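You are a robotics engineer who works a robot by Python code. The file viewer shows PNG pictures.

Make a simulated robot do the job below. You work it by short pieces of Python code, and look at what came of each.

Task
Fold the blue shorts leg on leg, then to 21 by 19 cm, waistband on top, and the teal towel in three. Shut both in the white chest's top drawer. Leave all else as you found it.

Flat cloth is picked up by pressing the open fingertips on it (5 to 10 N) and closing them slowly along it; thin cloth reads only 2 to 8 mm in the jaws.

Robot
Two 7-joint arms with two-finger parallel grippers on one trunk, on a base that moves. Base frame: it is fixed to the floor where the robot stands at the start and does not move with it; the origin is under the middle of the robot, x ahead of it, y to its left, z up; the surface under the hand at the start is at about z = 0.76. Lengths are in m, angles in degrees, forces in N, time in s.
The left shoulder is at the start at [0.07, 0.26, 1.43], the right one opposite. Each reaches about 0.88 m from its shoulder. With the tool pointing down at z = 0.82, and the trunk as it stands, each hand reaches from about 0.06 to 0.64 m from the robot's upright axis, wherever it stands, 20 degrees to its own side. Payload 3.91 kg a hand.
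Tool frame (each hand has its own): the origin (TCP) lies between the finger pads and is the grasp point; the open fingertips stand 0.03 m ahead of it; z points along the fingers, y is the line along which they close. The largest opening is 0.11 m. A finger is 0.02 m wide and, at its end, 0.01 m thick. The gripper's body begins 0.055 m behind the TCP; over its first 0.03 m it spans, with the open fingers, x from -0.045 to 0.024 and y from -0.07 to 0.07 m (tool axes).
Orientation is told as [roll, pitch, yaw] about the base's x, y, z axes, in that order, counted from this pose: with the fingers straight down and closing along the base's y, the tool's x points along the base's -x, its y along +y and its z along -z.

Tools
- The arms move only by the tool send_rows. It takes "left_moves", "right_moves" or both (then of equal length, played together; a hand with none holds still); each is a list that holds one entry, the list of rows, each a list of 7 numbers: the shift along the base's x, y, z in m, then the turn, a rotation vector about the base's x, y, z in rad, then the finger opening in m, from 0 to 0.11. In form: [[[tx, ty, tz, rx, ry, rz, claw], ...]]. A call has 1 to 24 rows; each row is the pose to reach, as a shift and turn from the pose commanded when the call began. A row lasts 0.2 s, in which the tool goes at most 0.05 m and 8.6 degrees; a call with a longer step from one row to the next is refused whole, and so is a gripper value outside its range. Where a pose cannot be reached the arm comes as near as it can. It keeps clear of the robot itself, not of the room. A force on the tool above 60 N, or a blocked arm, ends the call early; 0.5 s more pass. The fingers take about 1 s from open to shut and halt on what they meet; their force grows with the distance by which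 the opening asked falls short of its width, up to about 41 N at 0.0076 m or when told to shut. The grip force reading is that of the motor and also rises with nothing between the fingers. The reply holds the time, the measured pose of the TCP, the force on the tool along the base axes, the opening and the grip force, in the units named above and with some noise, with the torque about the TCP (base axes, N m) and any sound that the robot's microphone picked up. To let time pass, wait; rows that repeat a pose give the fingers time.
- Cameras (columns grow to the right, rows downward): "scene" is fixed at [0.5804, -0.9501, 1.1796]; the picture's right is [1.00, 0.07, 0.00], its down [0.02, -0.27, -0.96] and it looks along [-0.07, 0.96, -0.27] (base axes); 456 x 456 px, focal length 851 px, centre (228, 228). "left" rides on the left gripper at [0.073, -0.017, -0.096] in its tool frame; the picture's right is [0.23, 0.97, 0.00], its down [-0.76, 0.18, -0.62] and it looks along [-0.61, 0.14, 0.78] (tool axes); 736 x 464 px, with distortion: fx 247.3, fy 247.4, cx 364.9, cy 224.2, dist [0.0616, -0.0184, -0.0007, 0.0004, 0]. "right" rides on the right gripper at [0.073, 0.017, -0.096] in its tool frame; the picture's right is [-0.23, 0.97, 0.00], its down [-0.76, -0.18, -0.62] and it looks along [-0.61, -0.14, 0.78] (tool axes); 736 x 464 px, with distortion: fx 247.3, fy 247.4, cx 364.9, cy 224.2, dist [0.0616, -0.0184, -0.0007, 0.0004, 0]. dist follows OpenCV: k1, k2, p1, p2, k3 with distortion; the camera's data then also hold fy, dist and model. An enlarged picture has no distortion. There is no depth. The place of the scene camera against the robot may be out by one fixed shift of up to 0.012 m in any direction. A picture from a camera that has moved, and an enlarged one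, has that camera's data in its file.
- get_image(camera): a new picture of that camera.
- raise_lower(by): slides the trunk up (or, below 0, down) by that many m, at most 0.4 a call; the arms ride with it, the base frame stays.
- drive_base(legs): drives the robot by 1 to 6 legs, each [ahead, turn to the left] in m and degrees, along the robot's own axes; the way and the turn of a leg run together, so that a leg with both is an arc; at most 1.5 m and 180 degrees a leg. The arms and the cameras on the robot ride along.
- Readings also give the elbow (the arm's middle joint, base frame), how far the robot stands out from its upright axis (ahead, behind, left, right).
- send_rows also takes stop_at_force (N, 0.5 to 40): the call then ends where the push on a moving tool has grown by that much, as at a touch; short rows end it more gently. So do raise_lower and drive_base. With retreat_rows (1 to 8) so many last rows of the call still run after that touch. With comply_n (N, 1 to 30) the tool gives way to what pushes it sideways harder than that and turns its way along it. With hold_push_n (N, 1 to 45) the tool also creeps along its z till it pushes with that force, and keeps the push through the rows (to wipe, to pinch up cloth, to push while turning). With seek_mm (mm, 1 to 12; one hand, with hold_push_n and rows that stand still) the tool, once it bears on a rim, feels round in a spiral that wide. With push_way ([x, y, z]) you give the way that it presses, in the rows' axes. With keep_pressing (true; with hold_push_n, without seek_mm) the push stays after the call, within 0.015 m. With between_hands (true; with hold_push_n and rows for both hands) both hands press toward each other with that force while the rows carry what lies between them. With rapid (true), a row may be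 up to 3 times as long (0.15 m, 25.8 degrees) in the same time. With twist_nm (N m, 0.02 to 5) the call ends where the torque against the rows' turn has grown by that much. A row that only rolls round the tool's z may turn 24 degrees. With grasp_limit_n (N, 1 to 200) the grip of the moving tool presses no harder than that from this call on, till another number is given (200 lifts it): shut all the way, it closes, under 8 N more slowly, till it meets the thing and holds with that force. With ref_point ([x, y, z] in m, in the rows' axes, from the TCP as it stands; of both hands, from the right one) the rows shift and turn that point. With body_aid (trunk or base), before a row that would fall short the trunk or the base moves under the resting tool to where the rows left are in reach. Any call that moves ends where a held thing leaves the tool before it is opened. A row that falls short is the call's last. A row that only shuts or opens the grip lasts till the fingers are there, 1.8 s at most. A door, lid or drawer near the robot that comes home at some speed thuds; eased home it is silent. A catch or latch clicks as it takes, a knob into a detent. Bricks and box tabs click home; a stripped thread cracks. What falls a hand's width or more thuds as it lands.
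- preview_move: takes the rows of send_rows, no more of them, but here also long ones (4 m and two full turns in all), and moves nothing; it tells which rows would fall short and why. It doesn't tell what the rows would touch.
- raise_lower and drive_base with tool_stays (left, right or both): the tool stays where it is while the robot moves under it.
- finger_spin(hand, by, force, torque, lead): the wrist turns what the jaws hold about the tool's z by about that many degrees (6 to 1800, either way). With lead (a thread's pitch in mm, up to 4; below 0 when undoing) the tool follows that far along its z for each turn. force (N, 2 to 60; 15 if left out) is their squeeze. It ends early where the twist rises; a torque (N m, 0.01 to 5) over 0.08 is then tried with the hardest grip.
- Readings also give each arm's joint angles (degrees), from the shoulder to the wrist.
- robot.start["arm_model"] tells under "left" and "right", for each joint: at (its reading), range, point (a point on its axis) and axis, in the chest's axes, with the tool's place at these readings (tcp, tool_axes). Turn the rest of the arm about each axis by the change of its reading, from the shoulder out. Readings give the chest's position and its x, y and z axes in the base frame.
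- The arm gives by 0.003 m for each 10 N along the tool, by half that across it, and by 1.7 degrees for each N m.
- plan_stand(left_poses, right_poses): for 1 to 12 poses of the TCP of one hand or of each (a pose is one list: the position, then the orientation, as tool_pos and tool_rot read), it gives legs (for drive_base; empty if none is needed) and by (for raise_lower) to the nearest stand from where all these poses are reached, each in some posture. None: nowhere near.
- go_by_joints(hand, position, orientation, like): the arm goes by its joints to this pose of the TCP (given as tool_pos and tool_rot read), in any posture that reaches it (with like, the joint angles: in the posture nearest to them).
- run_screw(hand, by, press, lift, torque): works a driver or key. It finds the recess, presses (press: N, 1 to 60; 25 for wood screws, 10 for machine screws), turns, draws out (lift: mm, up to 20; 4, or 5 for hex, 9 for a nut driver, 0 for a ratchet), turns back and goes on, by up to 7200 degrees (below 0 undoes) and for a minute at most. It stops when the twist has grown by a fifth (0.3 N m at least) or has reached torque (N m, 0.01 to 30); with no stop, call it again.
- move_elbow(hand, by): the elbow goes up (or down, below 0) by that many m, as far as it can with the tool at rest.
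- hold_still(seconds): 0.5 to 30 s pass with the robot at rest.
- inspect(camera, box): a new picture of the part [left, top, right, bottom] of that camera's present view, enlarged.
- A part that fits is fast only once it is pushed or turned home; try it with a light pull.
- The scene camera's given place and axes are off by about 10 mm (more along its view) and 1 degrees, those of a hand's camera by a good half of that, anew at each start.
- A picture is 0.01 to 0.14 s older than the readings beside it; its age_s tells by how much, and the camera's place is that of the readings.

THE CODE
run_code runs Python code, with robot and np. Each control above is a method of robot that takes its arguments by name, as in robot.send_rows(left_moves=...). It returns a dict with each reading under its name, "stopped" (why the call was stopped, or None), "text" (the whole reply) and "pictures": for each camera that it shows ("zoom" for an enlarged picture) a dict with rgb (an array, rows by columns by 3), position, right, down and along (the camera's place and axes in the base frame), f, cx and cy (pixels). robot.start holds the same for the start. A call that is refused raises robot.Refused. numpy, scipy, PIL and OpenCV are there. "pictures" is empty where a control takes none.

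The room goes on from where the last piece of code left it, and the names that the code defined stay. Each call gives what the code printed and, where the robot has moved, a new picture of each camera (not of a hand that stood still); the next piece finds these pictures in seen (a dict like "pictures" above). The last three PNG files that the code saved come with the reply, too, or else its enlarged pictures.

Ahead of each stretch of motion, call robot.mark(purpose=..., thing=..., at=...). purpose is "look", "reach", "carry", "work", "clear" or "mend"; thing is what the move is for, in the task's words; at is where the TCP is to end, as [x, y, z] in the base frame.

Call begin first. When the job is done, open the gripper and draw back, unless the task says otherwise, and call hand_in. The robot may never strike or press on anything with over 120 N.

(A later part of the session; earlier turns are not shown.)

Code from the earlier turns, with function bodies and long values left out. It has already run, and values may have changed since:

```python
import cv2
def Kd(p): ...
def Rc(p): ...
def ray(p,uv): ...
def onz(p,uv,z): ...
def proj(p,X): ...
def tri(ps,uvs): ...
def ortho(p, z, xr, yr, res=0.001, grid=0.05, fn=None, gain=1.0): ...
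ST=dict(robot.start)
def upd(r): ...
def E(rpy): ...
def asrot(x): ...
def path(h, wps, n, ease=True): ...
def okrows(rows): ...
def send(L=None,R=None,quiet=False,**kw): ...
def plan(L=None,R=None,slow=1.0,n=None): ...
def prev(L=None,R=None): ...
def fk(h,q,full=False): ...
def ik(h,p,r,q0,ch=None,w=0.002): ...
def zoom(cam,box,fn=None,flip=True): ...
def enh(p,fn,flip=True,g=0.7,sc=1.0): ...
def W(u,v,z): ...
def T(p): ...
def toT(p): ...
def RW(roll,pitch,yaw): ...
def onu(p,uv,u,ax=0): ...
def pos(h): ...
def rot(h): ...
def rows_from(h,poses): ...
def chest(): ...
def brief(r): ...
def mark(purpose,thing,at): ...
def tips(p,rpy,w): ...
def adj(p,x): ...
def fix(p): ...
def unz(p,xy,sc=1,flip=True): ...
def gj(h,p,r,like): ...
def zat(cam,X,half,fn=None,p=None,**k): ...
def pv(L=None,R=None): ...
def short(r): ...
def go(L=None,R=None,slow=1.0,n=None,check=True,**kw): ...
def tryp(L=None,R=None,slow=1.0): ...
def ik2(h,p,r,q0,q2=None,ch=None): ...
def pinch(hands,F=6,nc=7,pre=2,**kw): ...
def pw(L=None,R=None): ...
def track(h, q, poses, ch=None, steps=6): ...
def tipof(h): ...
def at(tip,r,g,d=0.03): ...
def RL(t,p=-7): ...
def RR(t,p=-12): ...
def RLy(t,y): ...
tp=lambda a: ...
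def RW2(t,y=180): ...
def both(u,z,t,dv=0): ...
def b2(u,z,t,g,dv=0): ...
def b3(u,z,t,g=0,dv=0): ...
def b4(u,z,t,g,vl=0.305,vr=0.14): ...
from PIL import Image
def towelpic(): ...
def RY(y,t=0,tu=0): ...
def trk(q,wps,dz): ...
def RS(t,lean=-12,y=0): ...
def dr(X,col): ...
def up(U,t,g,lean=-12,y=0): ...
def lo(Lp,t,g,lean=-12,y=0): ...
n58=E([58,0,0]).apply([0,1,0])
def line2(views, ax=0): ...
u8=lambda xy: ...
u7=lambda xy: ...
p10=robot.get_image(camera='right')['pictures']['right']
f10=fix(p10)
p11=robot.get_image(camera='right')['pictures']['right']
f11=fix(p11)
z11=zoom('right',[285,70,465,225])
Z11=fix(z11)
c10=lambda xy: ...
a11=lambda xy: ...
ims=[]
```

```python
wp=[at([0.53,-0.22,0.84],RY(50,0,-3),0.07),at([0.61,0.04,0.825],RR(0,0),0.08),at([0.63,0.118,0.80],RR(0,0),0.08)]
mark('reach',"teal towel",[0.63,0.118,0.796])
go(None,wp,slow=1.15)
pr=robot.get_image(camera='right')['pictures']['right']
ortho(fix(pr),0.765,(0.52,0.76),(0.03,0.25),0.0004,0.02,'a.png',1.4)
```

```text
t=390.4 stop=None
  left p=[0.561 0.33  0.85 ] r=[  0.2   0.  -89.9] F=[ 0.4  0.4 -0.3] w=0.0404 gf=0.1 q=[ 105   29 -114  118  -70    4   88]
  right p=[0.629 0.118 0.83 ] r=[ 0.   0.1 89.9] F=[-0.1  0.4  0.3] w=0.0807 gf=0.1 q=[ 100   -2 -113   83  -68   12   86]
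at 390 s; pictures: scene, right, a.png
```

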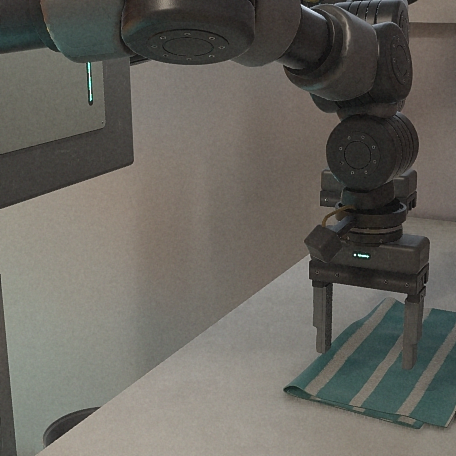

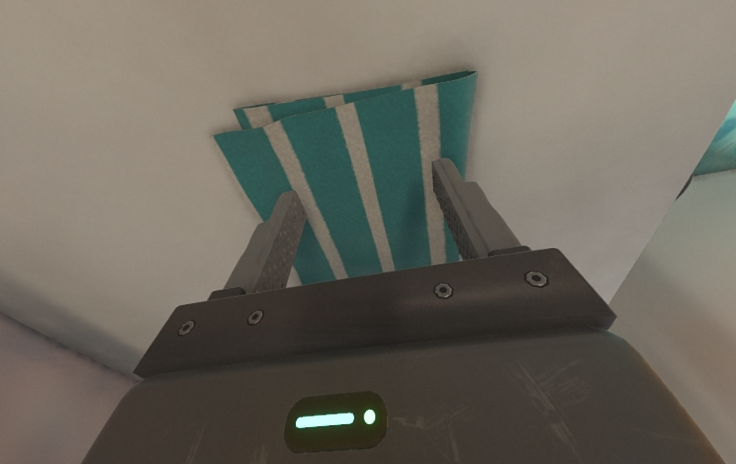

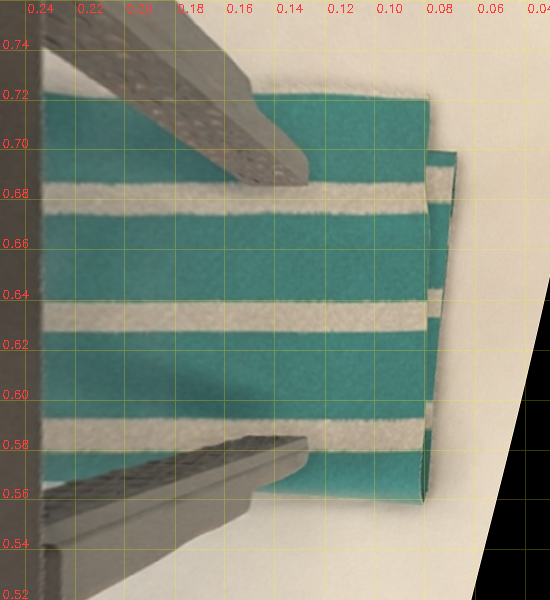

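```python
go(None,[at([0.632,0.118,0.7665],RR(0,0),0.075)],slow=3)
mark('carry',"teal towel",[0.525,-0.185,0.795])
st=np.array([0.632,0.118,0.7665]);en=np.array([0.522,-0.185,0.7665])
s=np.arange(1,17)/16;s=0.5*s+0.5*(0.5-0.5*np.cos(np.pi*s))
rows=[at(st,RR(0,0),0.075)]*3+[at([st[0]+(en[0]-st[0])*min(1,x/0.85),st[1]+(en[1]-st[1])*x,st[2]],RR(0,0),0.075) for x in s]
print(pw(None,rows))
send(None,rows,hold_push_n=3.5)
pr=robot.get_image(camera='right')['pictures']['right']
ortho(fix(pr),0.765,(0.40,0.66),(-0.27,0.12),0.0005,0.02,'a.png',1.4)
```

```text
t=391.5 stop=None
  left p=[0.561 0.33  0.85 ] r=[  0.1   0.  -89.9] F=[ 0.5  0.4 -0.4] w=0.0404 gf=0.1 q=[ 105   29 -114  118  -70    4   88]
  right p=[0.632 0.118 0.796] r=[ 0.1  0.1 90.4] F=[0.1 0.8 0.1] w=0.0745 gf=0.2 q=[  96   -3 -115   81  -66   10   84]
ok
t=395.8 stop=None
  left p=[0.56 0.33 0.85] r=[  0.2   0.  -89.9] F=[ 0.5  0.4 -0.2] w=0.0404 gf=0.0 q=[ 105   29 -114  118  -70    4   88]
  right p=[ 0.522 -0.185  0.793] r=[ 0.  -0.1 89.8] F=[-0.4  1.2  3. ] w=0.0745 gf=0.1 q=[  98   47 -118  124  -69   -7   74]
at 396 s; pictures: scene, right, a.png
```

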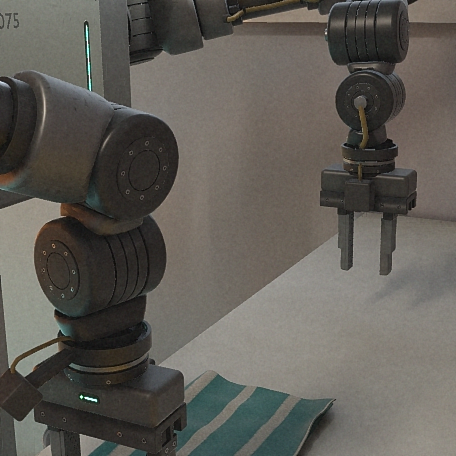

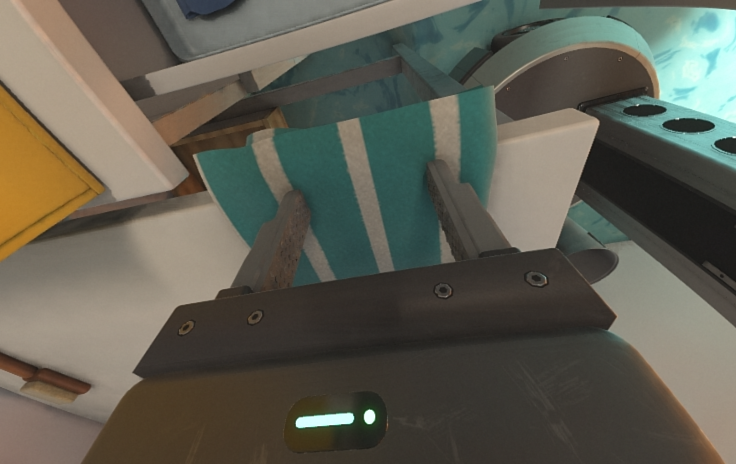

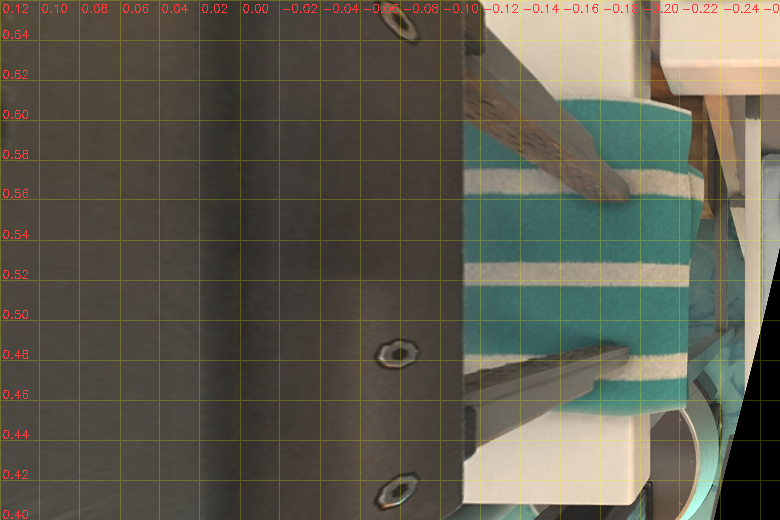

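```python
wp=[at([0.522,-0.19,0.795],RR(0,0),0.072),at([0.523,-0.235,0.805],RY(135,28,0),0.06),up([0.524,-0.24,0.80],58,0.05,0,180),up([0.524,-0.195,0.772],58,0.05,0,180)]
mark('reach',"teal towel",wp[-1][0])
go(None,wp,slow=1.25)
z5=zoom('right',[200,0,520,270]);enh(z5,'a.png',True,0.7,1.3)
```

```text
t=400.0 stop=None
  left p=[0.56  0.33  0.851] r=[  0.2   0.  -89.9] F=[ 0.2 -0.  -0.1] w=0.0404 gf=0.1 q=[ 105   29 -114  119  -70    4   88]
  right p=[ 0.524 -0.234  0.765] r=[ -57.9   -0.2 -180. ] F=[-1.6 -0.1 -0.7] w=0.0505 gf=0.1 q=[  79   71 -118   96  -24   44  -56]
at 400 s; pictures: scene, right, a.png
```

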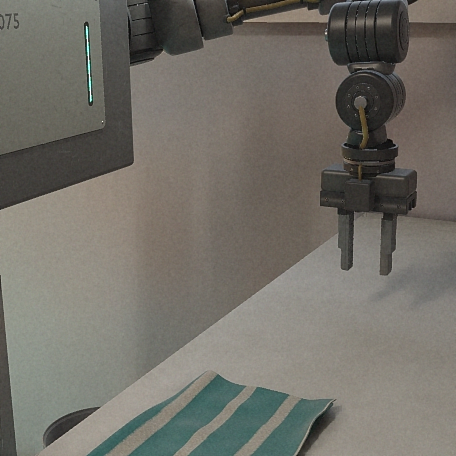

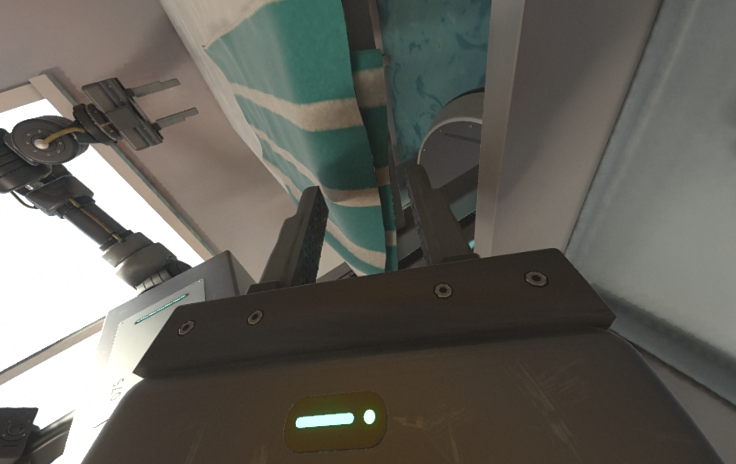

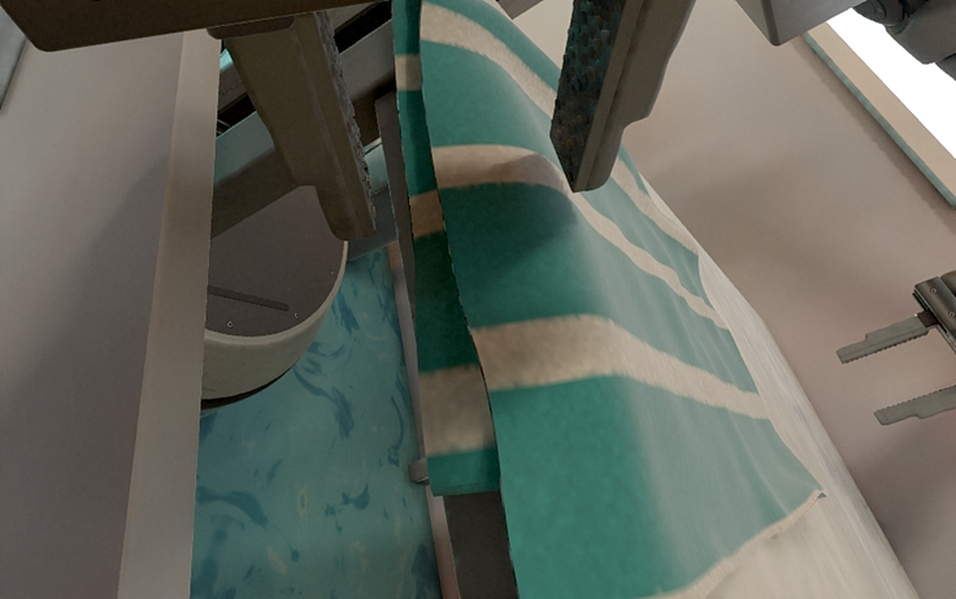

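```python
Z5=fix(z5);tp=tipof('right');zt=rot('right').apply([0,0,-1]);print(tp,zt)
for n,xy,u in[('top end mid stripe',(437,170),0.523),('lower end',(412,215),0.528),('top end far stripe',(478,360),0.569),('lower far',(422,410),0.578),('ridge',(540,165),0.523)]:
    X=onu(Z5,unz(z5,[xy],1.3),u)[0];print(n,X.round(3),'depth in jaws %.3f'%(-(X-tp)@zt),'across %.3f'%((X-tp)@n58))
```

```text
[ 0.524 -0.209  0.749] [-0.002  0.847 -0.531]
top end mid stripe [ 0.523 -0.218  0.747] depth in jaws 0.006 across -0.007
lower end [ 0.528 -0.213  0.735] depth in jaws -0.004 across -0.015
top end far stripe [ 0.569 -0.221  0.748] depth in jaws 0.010 across -0.008
lower far [ 0.578 -0.241  0.747] depth in jaws 0.026 across -0.019
ridge [ 0.523 -0.197  0.766] depth in jaws -0.001 across 0.021
at 400 s; pictures: none, as the robot has not moved
```

```python
def lo2(v,z,t,g): return lo([0.524,v,z],t,g,0,180)
wp=[lo2(-0.214,0.719,66,0.058),lo2(-0.202,0.720,73,0.056),lo2(-0.203,0.733,75,0.052),lo2(-0.212,0.746,75,0.046),lo2(-0.216,0.760,75,0.04),lo2(-0.211,0.765,75,0.036),lo2(-0.200,0.7645,75,0.034)]
go(None,wp,n=16)
z5=zoom('right',[200,0,520,270]);enh(z5,'a.png',True,0.7,1.3)
```

```text
t=403.7 stop=None
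  left p=[0.561 0.331 0.85 ] r=[  0.1   0.  -89.9] F=[0.2 0.2 0.1] w=0.0404 gf=0.2 q=[ 105   29 -114  119  -70    4   88]
  right p=[ 0.525 -0.225  0.789] r=[ -75.3    0.1 -179.8] F=[-1.8  0.3 -0.5] w=0.0336 gf=0.0 q=[  70   70 -114   91   -6   61  -48]
at 404 s; pictures: scene, right, a.png
```

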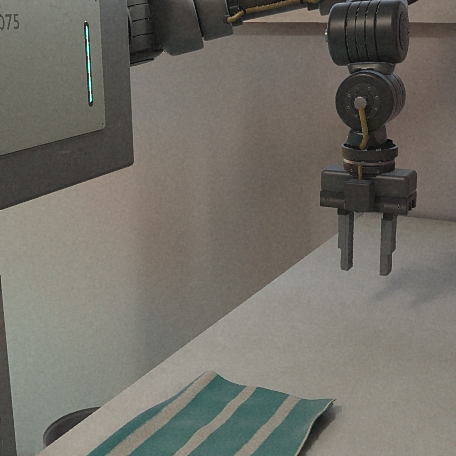

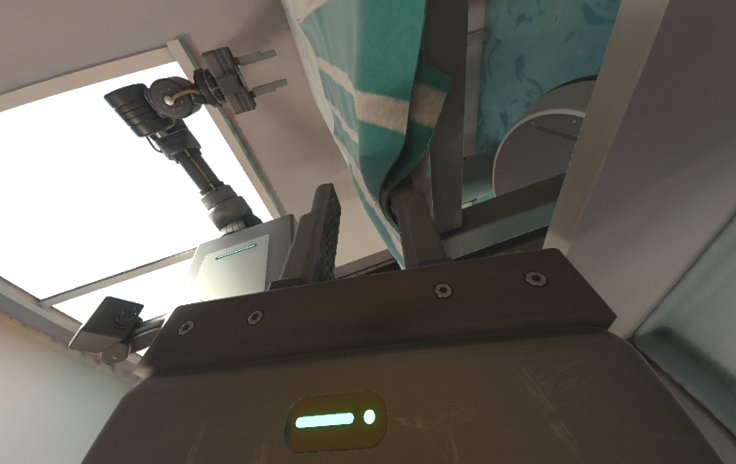

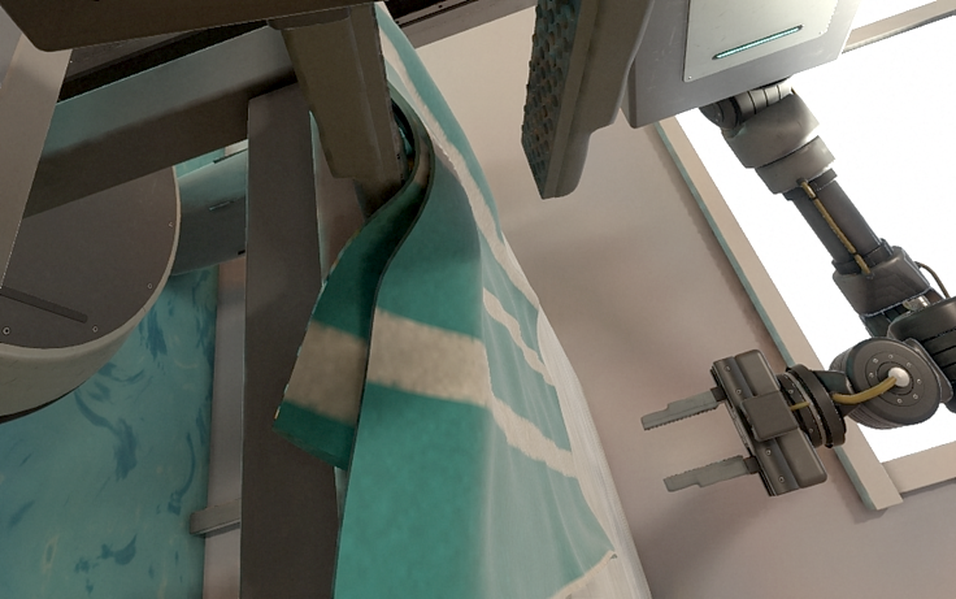

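```python
z6=zoom('right',[330,150,450,260]);enh(z6,'a.png',True,0.6,1.4);Z6=fix(z6)
tp=tipof('right');zt=rot('right').apply([0,0,-1]);n75=E([75,0,0]).apply([0,1,0])
im=np.array(Image.open('a.png').convert('RGB')).copy();H,Wd=z6['rgb'].shape[:2]
for du,col in((0.01,(255,0,0)),(-0.01,(255,255,0))):
    for x in proj(Z6,[tp-0.0168*n75-d*zt+[du,0,0] for d in(0,0.01,0.02,0.03)]): cv2.circle(im,(int((Wd-1-x[0])*1.4),int((H-1-x[1])*1.4)),3,col,-1)
Image.fromarray(im).save('a.png')
```

```text
at 404 s; pictures: a.png
```

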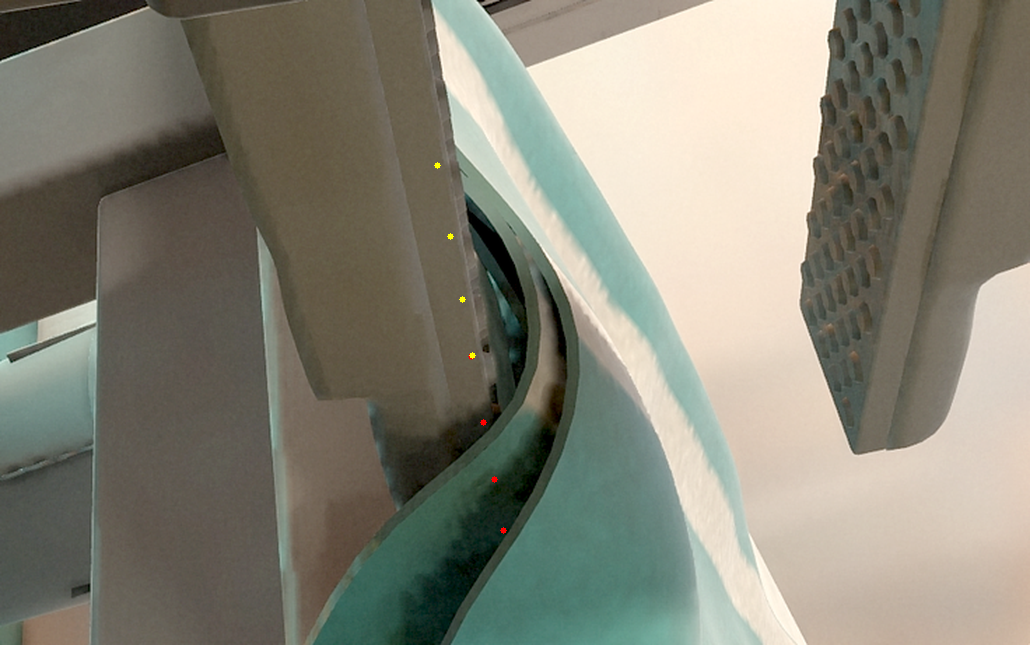

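```python
z6=zoom('right',[365,170,425,245]);a=z6['rgb'].astype(float);a=np.clip((a/ np.percentile(a,45))**0.8*120,0,255).astype(np.uint8)
Image.fromarray(a).rotate(180).resize((1104,692),Image.LANCZOS).save('a.png')
```

```text
at 404 s; pictures: a.png
```

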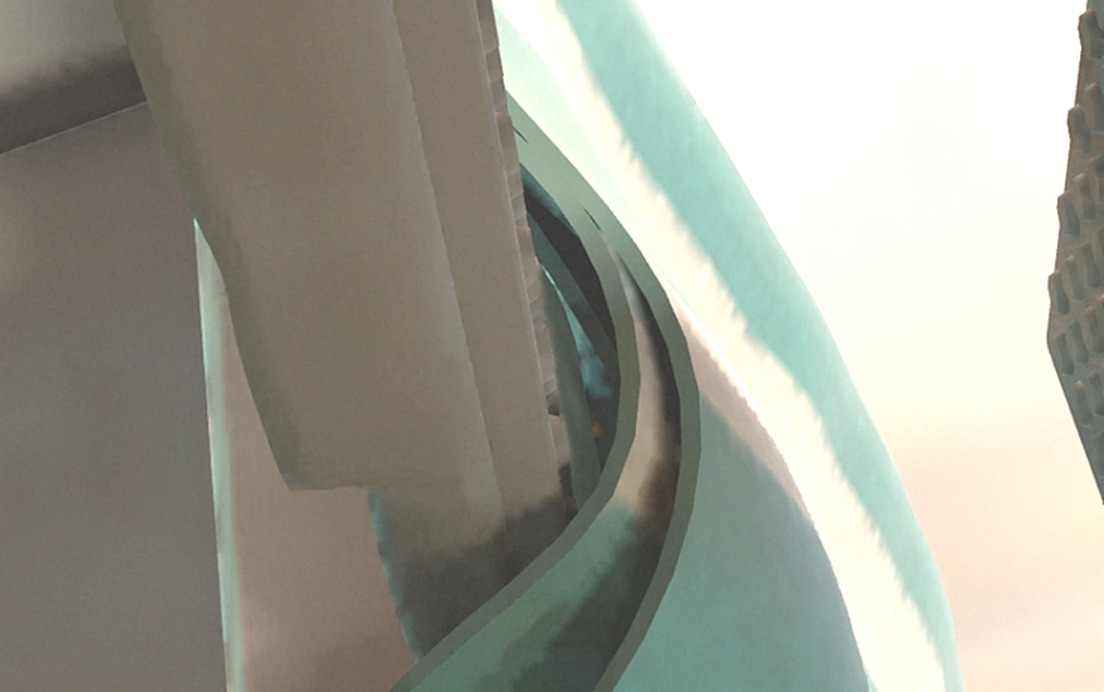

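```python
rows=[]
for g,gp in((0.024,0.028),(0.014,0.019),(0.004,0.010),(0.0,0.005),(0.0,0.004)):
    p,r_,_=lo2(-0.200,0.7645,75,gp);rows.append((p,r_,g))
send(None,rows)
z5=zoom('right',[200,0,520,270]);enh(z5,'a.png',True,0.7,1.3)
S4=[at([0.522,-0.197,0.82],RW2(55),0),at([0.515,-0.19,0.89],RW2(30),0),at([0.50,-0.19,0.96],RW2(10),0),at([0.48,-0.23,1.02],RW2(0),0),at([0.44,-0.31,1.02],RW2(0),0)]
S5=[at([0.42,-0.31,0.93],RW2(0),0),at([0.42,-0.29,0.85],RW2(0),0),at([0.42,-0.35,0.77],RW2(0),0),at([0.42,-0.43,0.68],RW2(0),0),at([0.42,-0.51,0.60],RW2(0),0),at([0.42,-0.545,0.60],RW2(-20),0)]
print(pv(None,S4+S5));c_,A_=chest()
q=trk(ST['right_joint angles'],S4+S5,0)
```

```text
t=404.9 stop=None
  left p=[0.56  0.331 0.85 ] r=[  0.1   0.  -89.9] F=[0.1 0.3 0.1] w=0.0404 gf=0.1 q=[ 105   29 -114  119  -70    4   88]
  right p=[ 0.524 -0.228  0.774] r=[-74.9   0.3 179.7] F=[-1.8 -0.1 -0.1] w=0.0033 gf=40.9 q=[  68   70 -114   90   -5   61  -49]
every row is in reach
   [ 0.52 -0.2   0.82] (array([  91.,   76., -115.,  107.,  -34.,   40.,  -50.]), 0.0, array([ 0.3 , -0.49,  1.11]))
   [ 0.52 -0.19  0.89] (array([ 110.,   71., -109.,  123.,  -61.,   23.,  -32.]), 0.0, array([ 0.32, -0.48,  1.16]))
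   [ 0.5  -0.19  0.96] (array([ 125.,   59., -106.,  132.,  -79.,   25.,  -15.]), 0.0, array([ 0.36, -0.44,  1.24]))
   [ 0.48 -0.23  1.02] (array([ 144.,   54., -118.,  132.,  -84.,   34.,  -18.]), 0.0, array([ 0.33, -0.42,  1.31]))
   [ 0.44 -0.31  1.02] (array([ 168.,   61., -145.,  132.,  -84.,   34.,  -34.]), 0.0, array([ 0.24, -0.46,  1.31]))
   [ 0.42 -0.31  0.93] (array([ 158.,   70., -147.,  141.,  -81.,   19.,  -27.]), 0.0, array([ 0.25, -0.48,  1.25]))
   [ 0.42 -0.29  0.85] (array([ 139.,   68., -147.,  143.,  -71.,    2.,  -23.]), 0.0, array([ 0.3 , -0.48,  1.22]))
   [ 0.42 -0.35  0.77] (array([ 127.,   79., -147.,  130.,  -69.,   -8.,  -44.]), 0.0, array([ 0.26, -0.5 ,  1.15]))
   [ 0.42 -0.43  0.68] (array([ 110.,   82., -147.,  109.,  -53.,   -9.,  -67.]), 0.0, array([ 0.25, -0.51,  1.12]))
   [ 0.42 -0.51  0.6 ] (array([  89.,   75., -147.,   86.,  -32.,    3.,  -77.]), 0.0, array([ 0.29, -0.49,  1.09]))
   [ 0.42 -0.55  0.6 ] (array([  87.,   71., -147.,   91.,  -37.,  -21.,  -69.]), 0.0, array([ 0.31, -0.49,  1.09]))
at 405 s; pictures: scene, right, a.png
```

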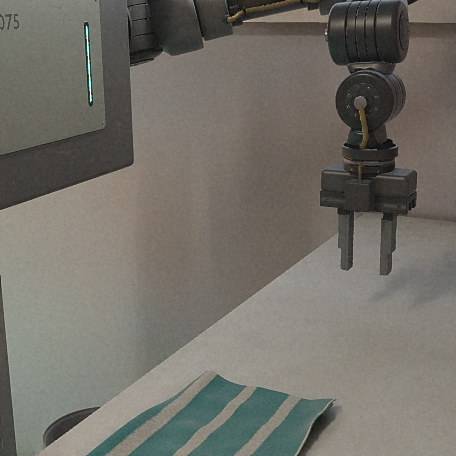

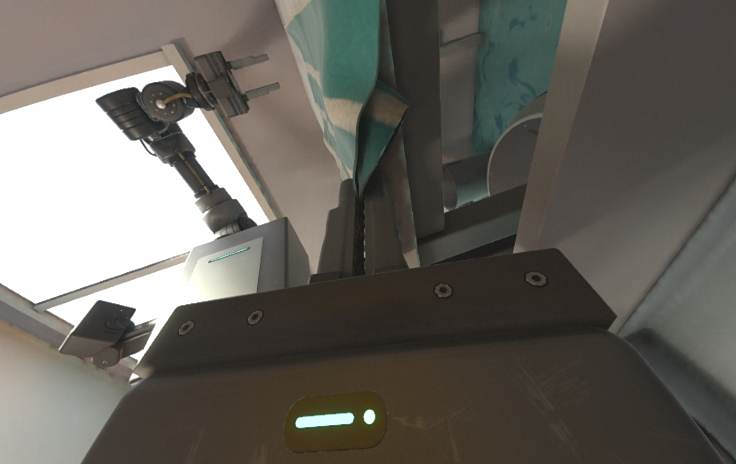

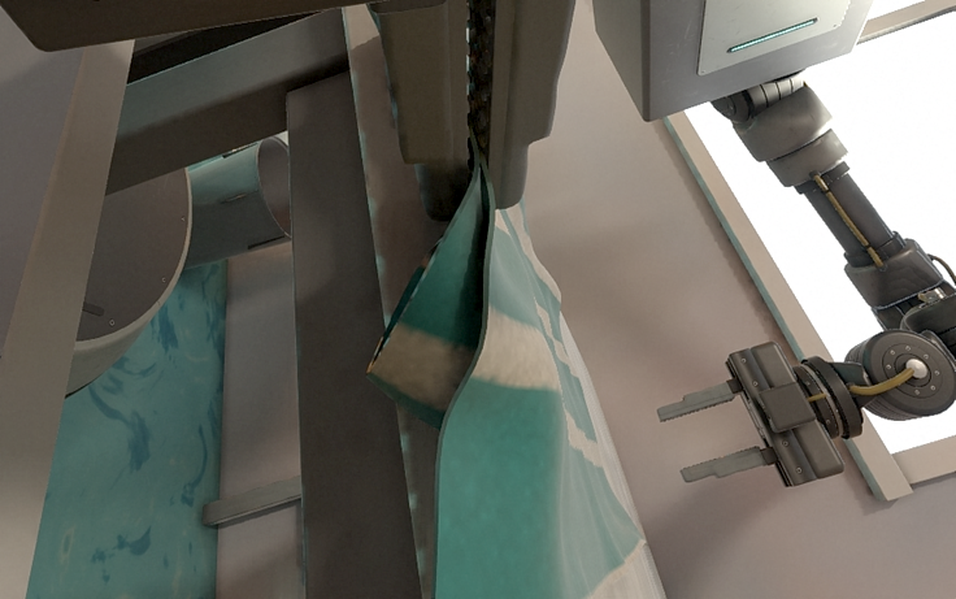

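```python
S4=[at([0.523,-0.197,0.82],RW2(55),0),at([0.52,-0.185,0.89],RW2(30),0),at([0.515,-0.17,0.96],RW2(10),0),at([0.51,-0.165,1.04],RW2(0),0)]
mark('carry',"teal towel",[0.42,-0.51,0.63])
go(None,S4,slow=2.0)
z5=zoom('right',[150,0,600,280]);enh(z5,'a.png',True,0.7,1.3)
s5=zoom('scene',[0,130,326,456]);enh(s5,'b.png',False,0.7,2)
```

```text
t=409.2 stop=None
  left p=[0.56  0.331 0.85 ] r=[  0.1   0.  -89.9] F=[ 0.4  0.3 -0.2] w=0.0404 gf=0.0 q=[ 105   29 -114  119  -70    4   88]
  right p=[ 0.509 -0.165  1.071] r=[  0.   -0.3 179.6] F=[-0.4  0.1 -0.2] w=0.0034 gf=40.8 q=[ 146   41 -122  126  -73   37  -10]
at 410 s; pictures: scene, right, a.png, b.png
```

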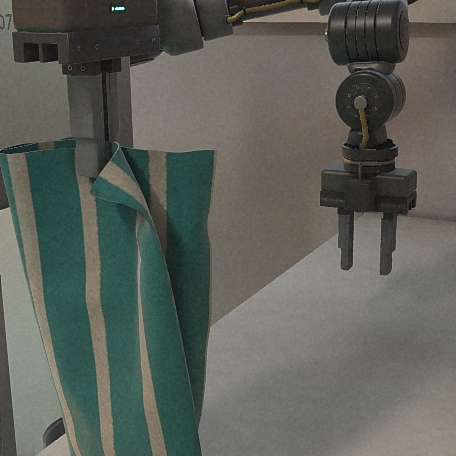

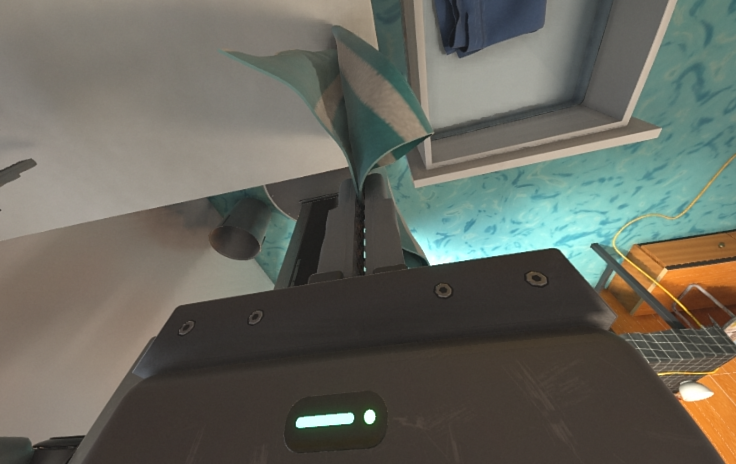

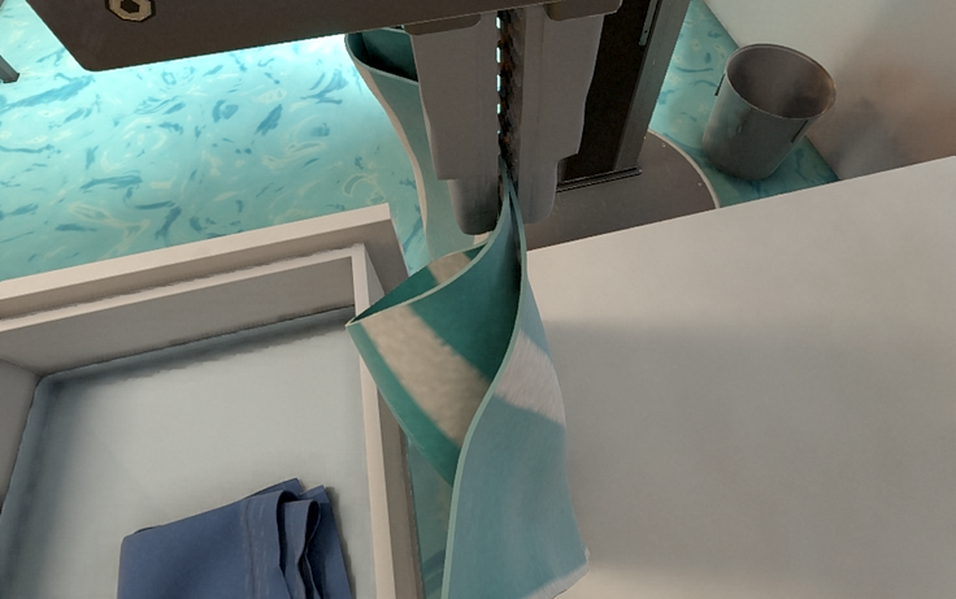

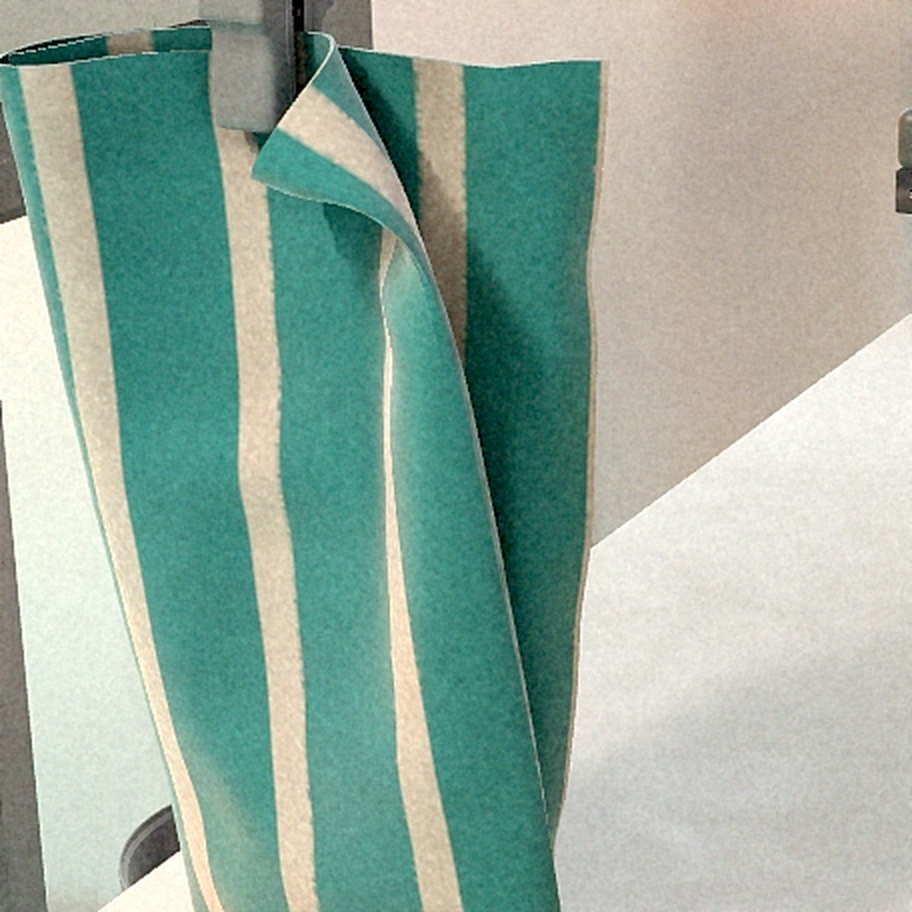

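```python
p12=robot.get_image(camera='right')['pictures']['right'];f12=fix(p12);print(f12['position'])
z12=zoom('right',[400,0,690,185]);enh(z12,'a.png',True,0.7,1.4);Z12=fix(z12)
ortho(Z12,0.575,(0.28,0.62),(-0.64,-0.24),0.0005,0.02,'b.png',1.6)
ortho(Z12,0.70,(0.28,0.62),(-0.64,-0.24),0.0005,0.02,'c.png',1.6)
```

```text
[ 0.583 -0.183  1.166]
at 413 s; pictures: a.png, b.png, c.png
```

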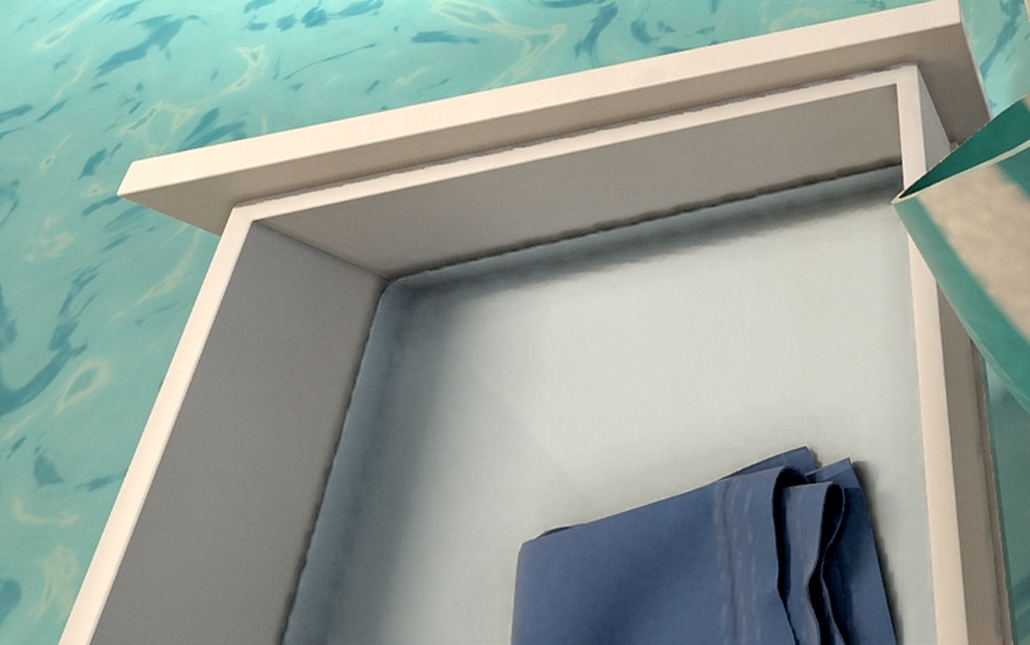

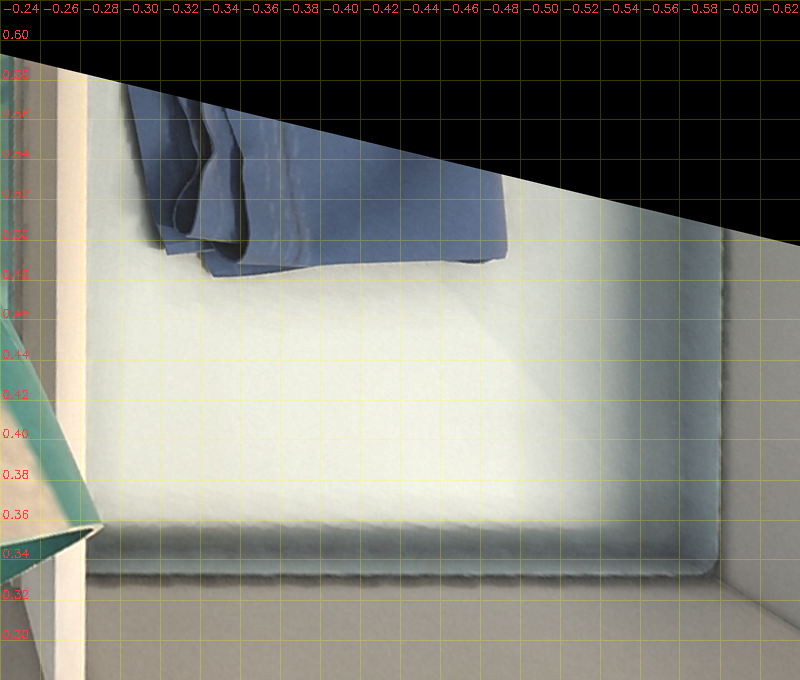

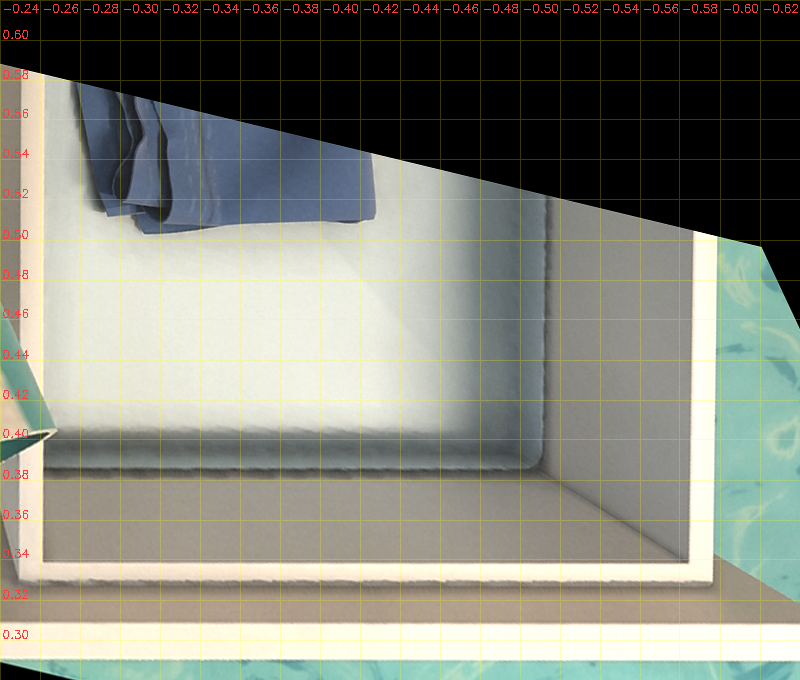

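```python
S5=[at([0.475,-0.25,1.04],RW2(0),0),at([0.435,-0.322,1.015],RW2(0),0),at([0.423,-0.325,0.93],RW2(0),0),at([0.42,-0.297,0.862],RW2(0),0)]
S6=[at([0.419,-0.325,0.82],RW2(0),0),at([0.419,-0.39,0.76],RW2(0),0),at([0.419,-0.47,0.69],RW2(0),0),at([0.419,-0.54,0.628],RW2(0),0)]
print(tryp(None,S5+S6))
q=trk(ST['right_joint angles'],S5+S6,0)
```

```text
19 right hand would fall short: row 6, 7 (row 6: joint 1, 3, 5 at its end (1 is at the shoulder); short by 0.014 m and 0.0 degrees; another posture of the arm reaches the last pose; with body_aid the robot looks for a place from which the rows are in reach)
False
   [ 0.48 -0.25  1.04] (array([ 153.,   54., -127.,  130.,  -83.,   37.,  -24.]), 0.0, array([ 0.3 , -0.43,  1.33]))
   [ 0.44 -0.32  1.01] (array([ 168.,   62., -147.,  133.,  -84.,   33.,  -34.]), 0.007, array([ 0.24, -0.46,  1.3 ]))
   [ 0.42 -0.32  0.93] (array([ 159.,   72., -147.,  139.,  -84.,   19.,  -32.]), 0.001, array([ 0.25, -0.49,  1.24]))
   [ 0.42 -0.3   0.86] (array([ 143.,   69., -147.,  142.,  -73.,    5.,  -24.]), 0.0, array([ 0.29, -0.48,  1.22]))
   [ 0.42 -0.32  0.82] (array([ 136.,   75., -147.,  137.,  -74.,   -1.,  -34.]), 0.0, array([ 0.27, -0.5 ,  1.18]))
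   [ 0.42 -0.39  0.76] (array([ 128.,   85., -147.,  123.,  -72.,   -7.,  -54.]), 0.0, array([ 0.23, -0.51,  1.13]))
   [ 0.42 -0.47  0.69] (array([ 114.,   86., -147.,  103.,  -58.,   -5.,  -75.]), 0.0, array([ 0.23, -0.51,  1.11]))
   [ 0.42 -0.54  0.63] (array([  96.,   79., -147.,   84.,  -39.,    6.,  -83.]), 0.0, array([ 0.27, -0.5 ,  1.1 ]))
at 413 s; pictures: scene
```

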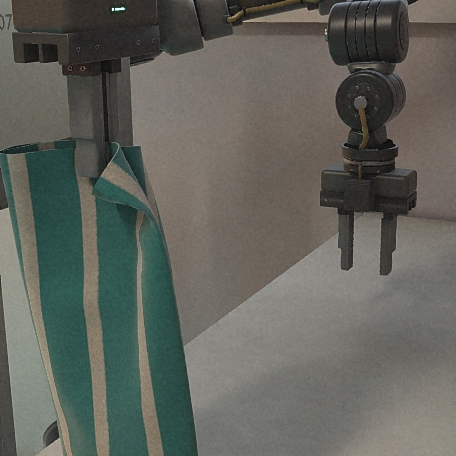

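```python
p13=robot.get_image(camera='right')['pictures']['right'];enh(p13,'a.png',True,0.7,1.4)
pl=robot.get_image(camera='left')['pictures']['left'];enh(pl,'b.png',True,0.7,1.2)
s5=zoom('scene',[0,130,326,456]);enh(s5,'c.png',False,0.7,2)
```

```text
at 413 s; pictures: a.png, b.png, c.png
```

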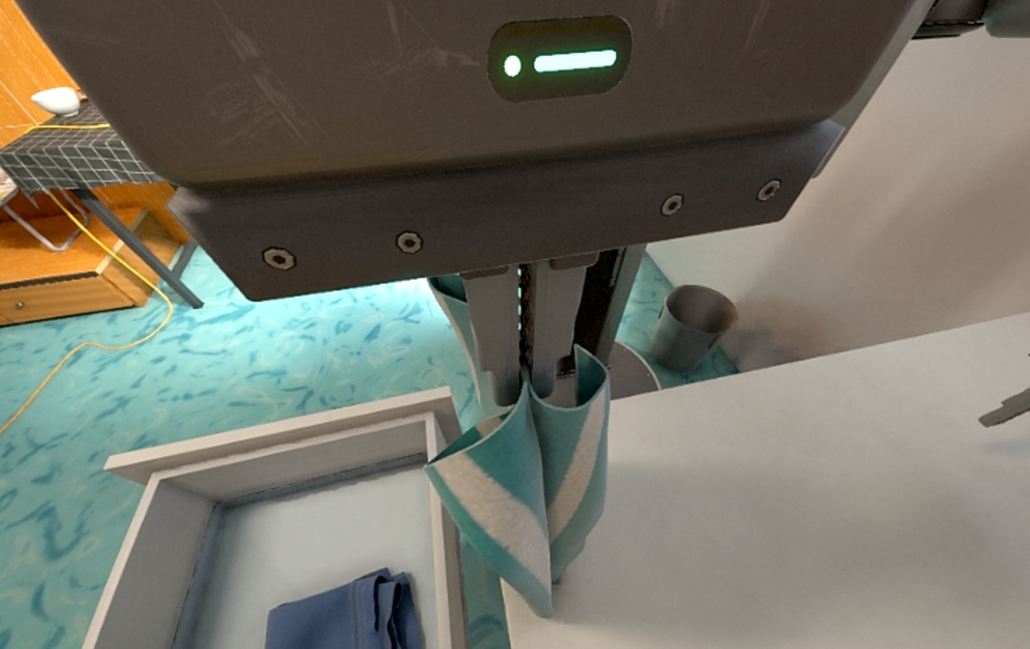

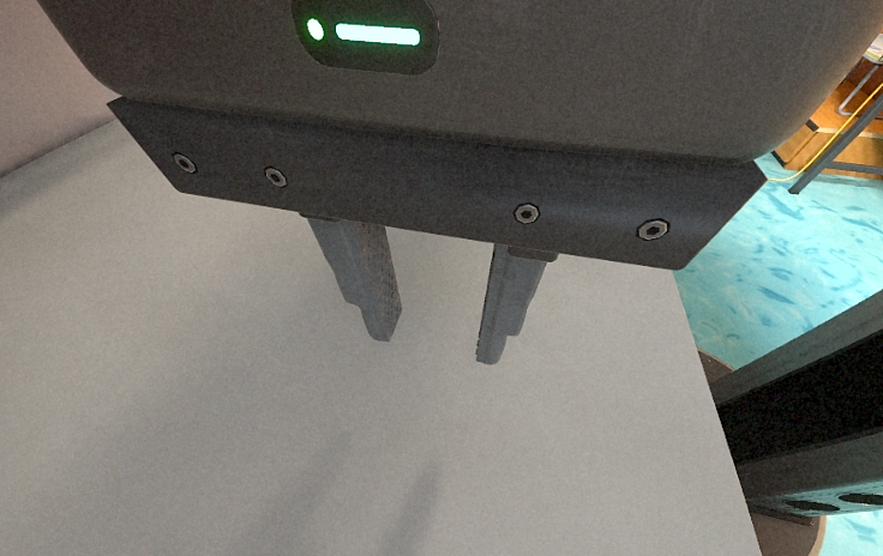

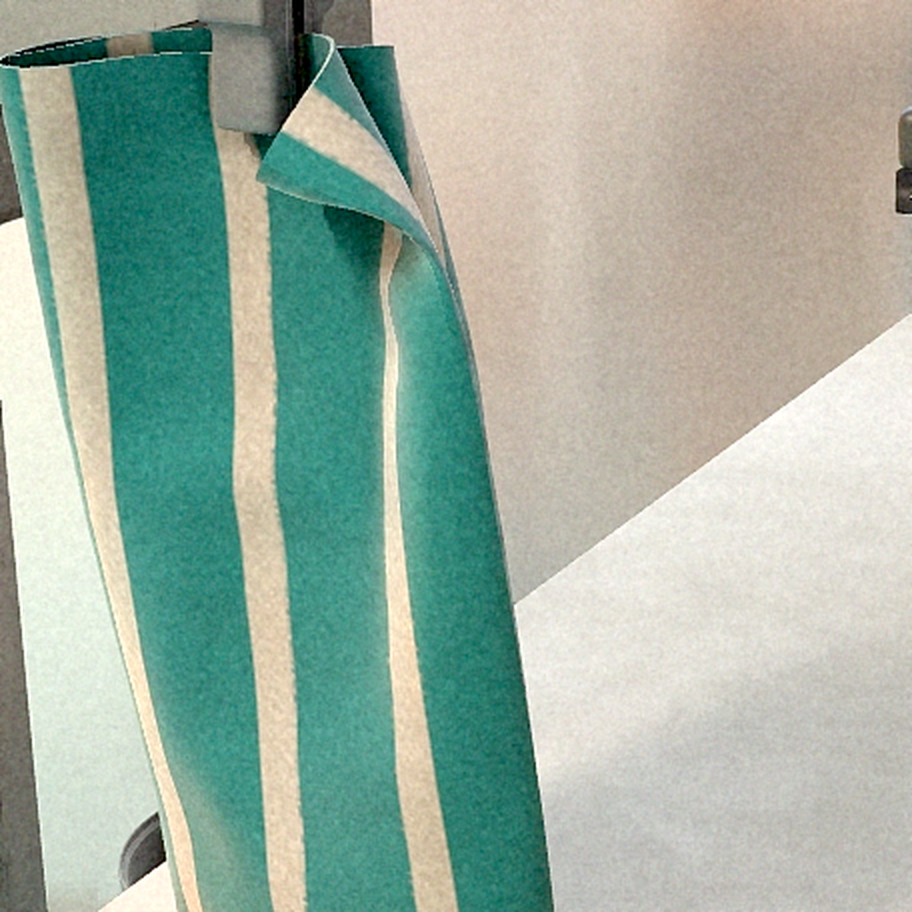

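```python
z5=zoom('right',[260,5,440,230]);enh(z5,'a.png',True,0.7,1.6)
```

```text
at 413 s; pictures: a.png
```

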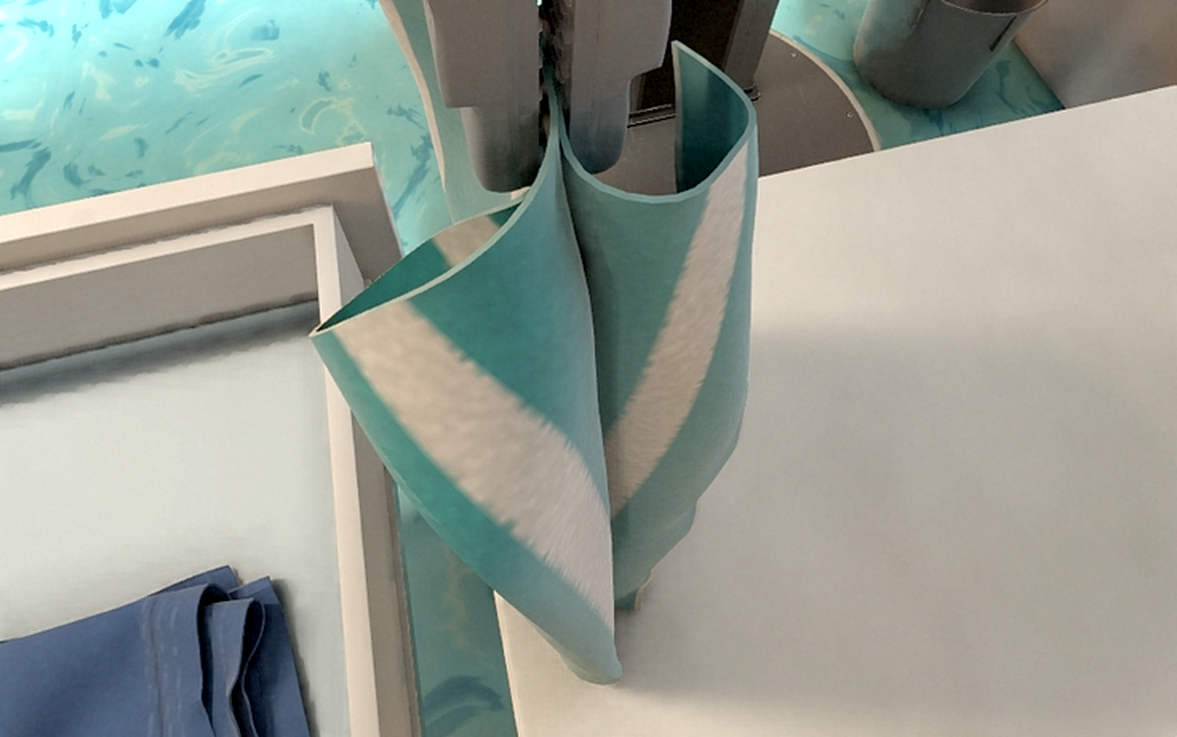

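```python
S5=[at([0.50,-0.25,1.035],RW2(0),0),at([0.48,-0.322,0.995],RW2(0),0),at([0.45,-0.325,0.925],RW2(0),0),at([0.425,-0.30,0.864],RW2(0),0)]
if tryp(None,S5+S6):
    go(None,S5,slow=2.6)
    robot.hold_still(seconds=0.5) if False else None
    p13=robot.get_image(camera='right')['pictures']['right'];enh(p13,'a.png',True,0.6,1.4)
```

```text
18 every row is in reach
t=417.2 stop=None
  left p=[0.561 0.33  0.85 ] r=[  0.1   0.  -89.9] F=[0.5 0.4 0.1] w=0.0404 gf=0.0 q=[ 105   29 -114  119  -70    4   88]
  right p=[ 0.426 -0.3    0.893] r=[   0.     0.  -179.8] F=[-0.1  0.4 -0.2] w=0.0034 gf=40.9 q=[ 140   70 -142  141  -76    6  -26]
at 417 s; pictures: scene, right, a.png
```

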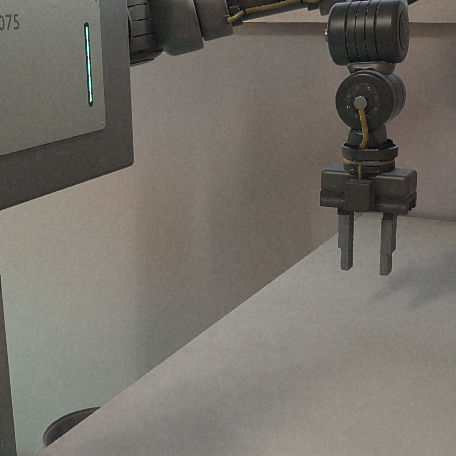

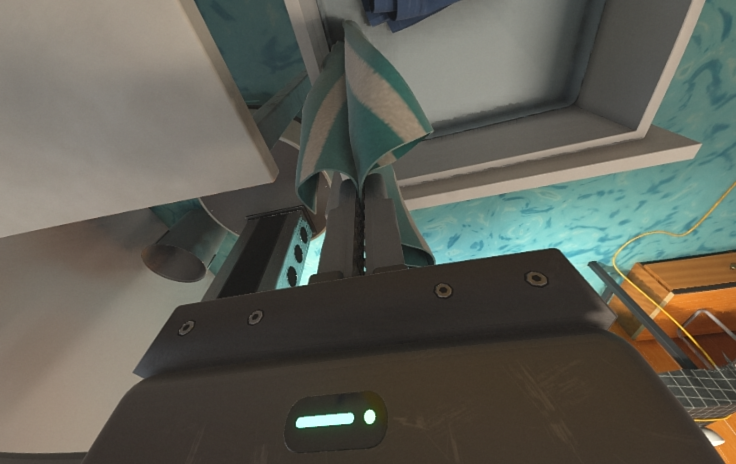

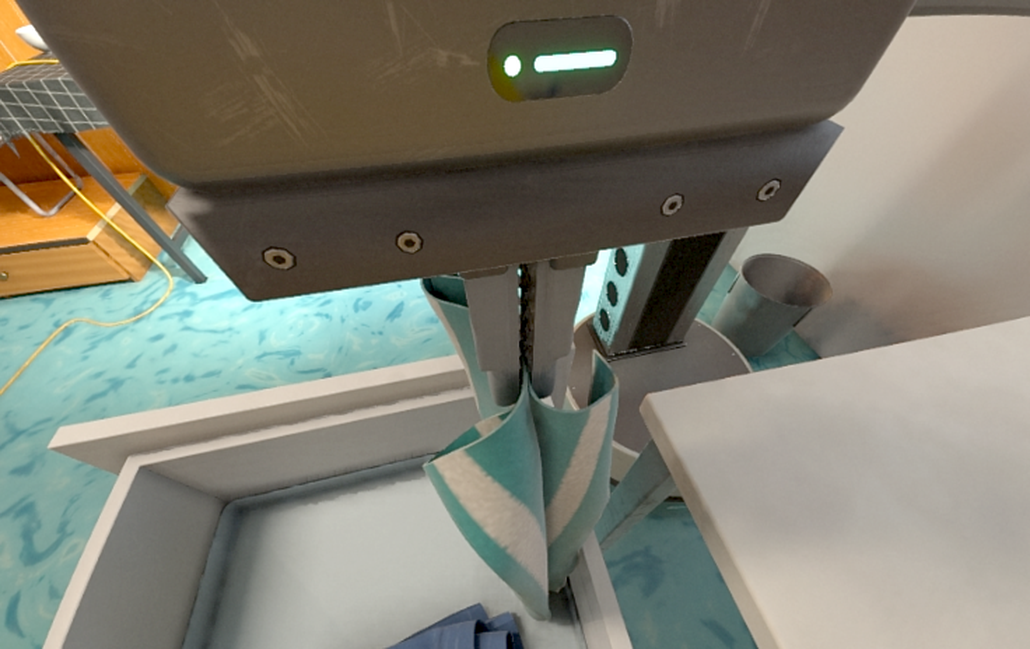

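```python
z5=zoom('right',[290,0,420,130]);enh(z5,'a.png',True,0.6,1.5);Z5=fix(z5);print(Z5['position'])
ortho(Z5,0.59,(0.34,0.52),(-0.38,-0.22),0.0003,0.02,'b.png',1.8)
```

```text
[ 0.499 -0.316  0.989]
at 418 s; pictures: a.png, b.png
```

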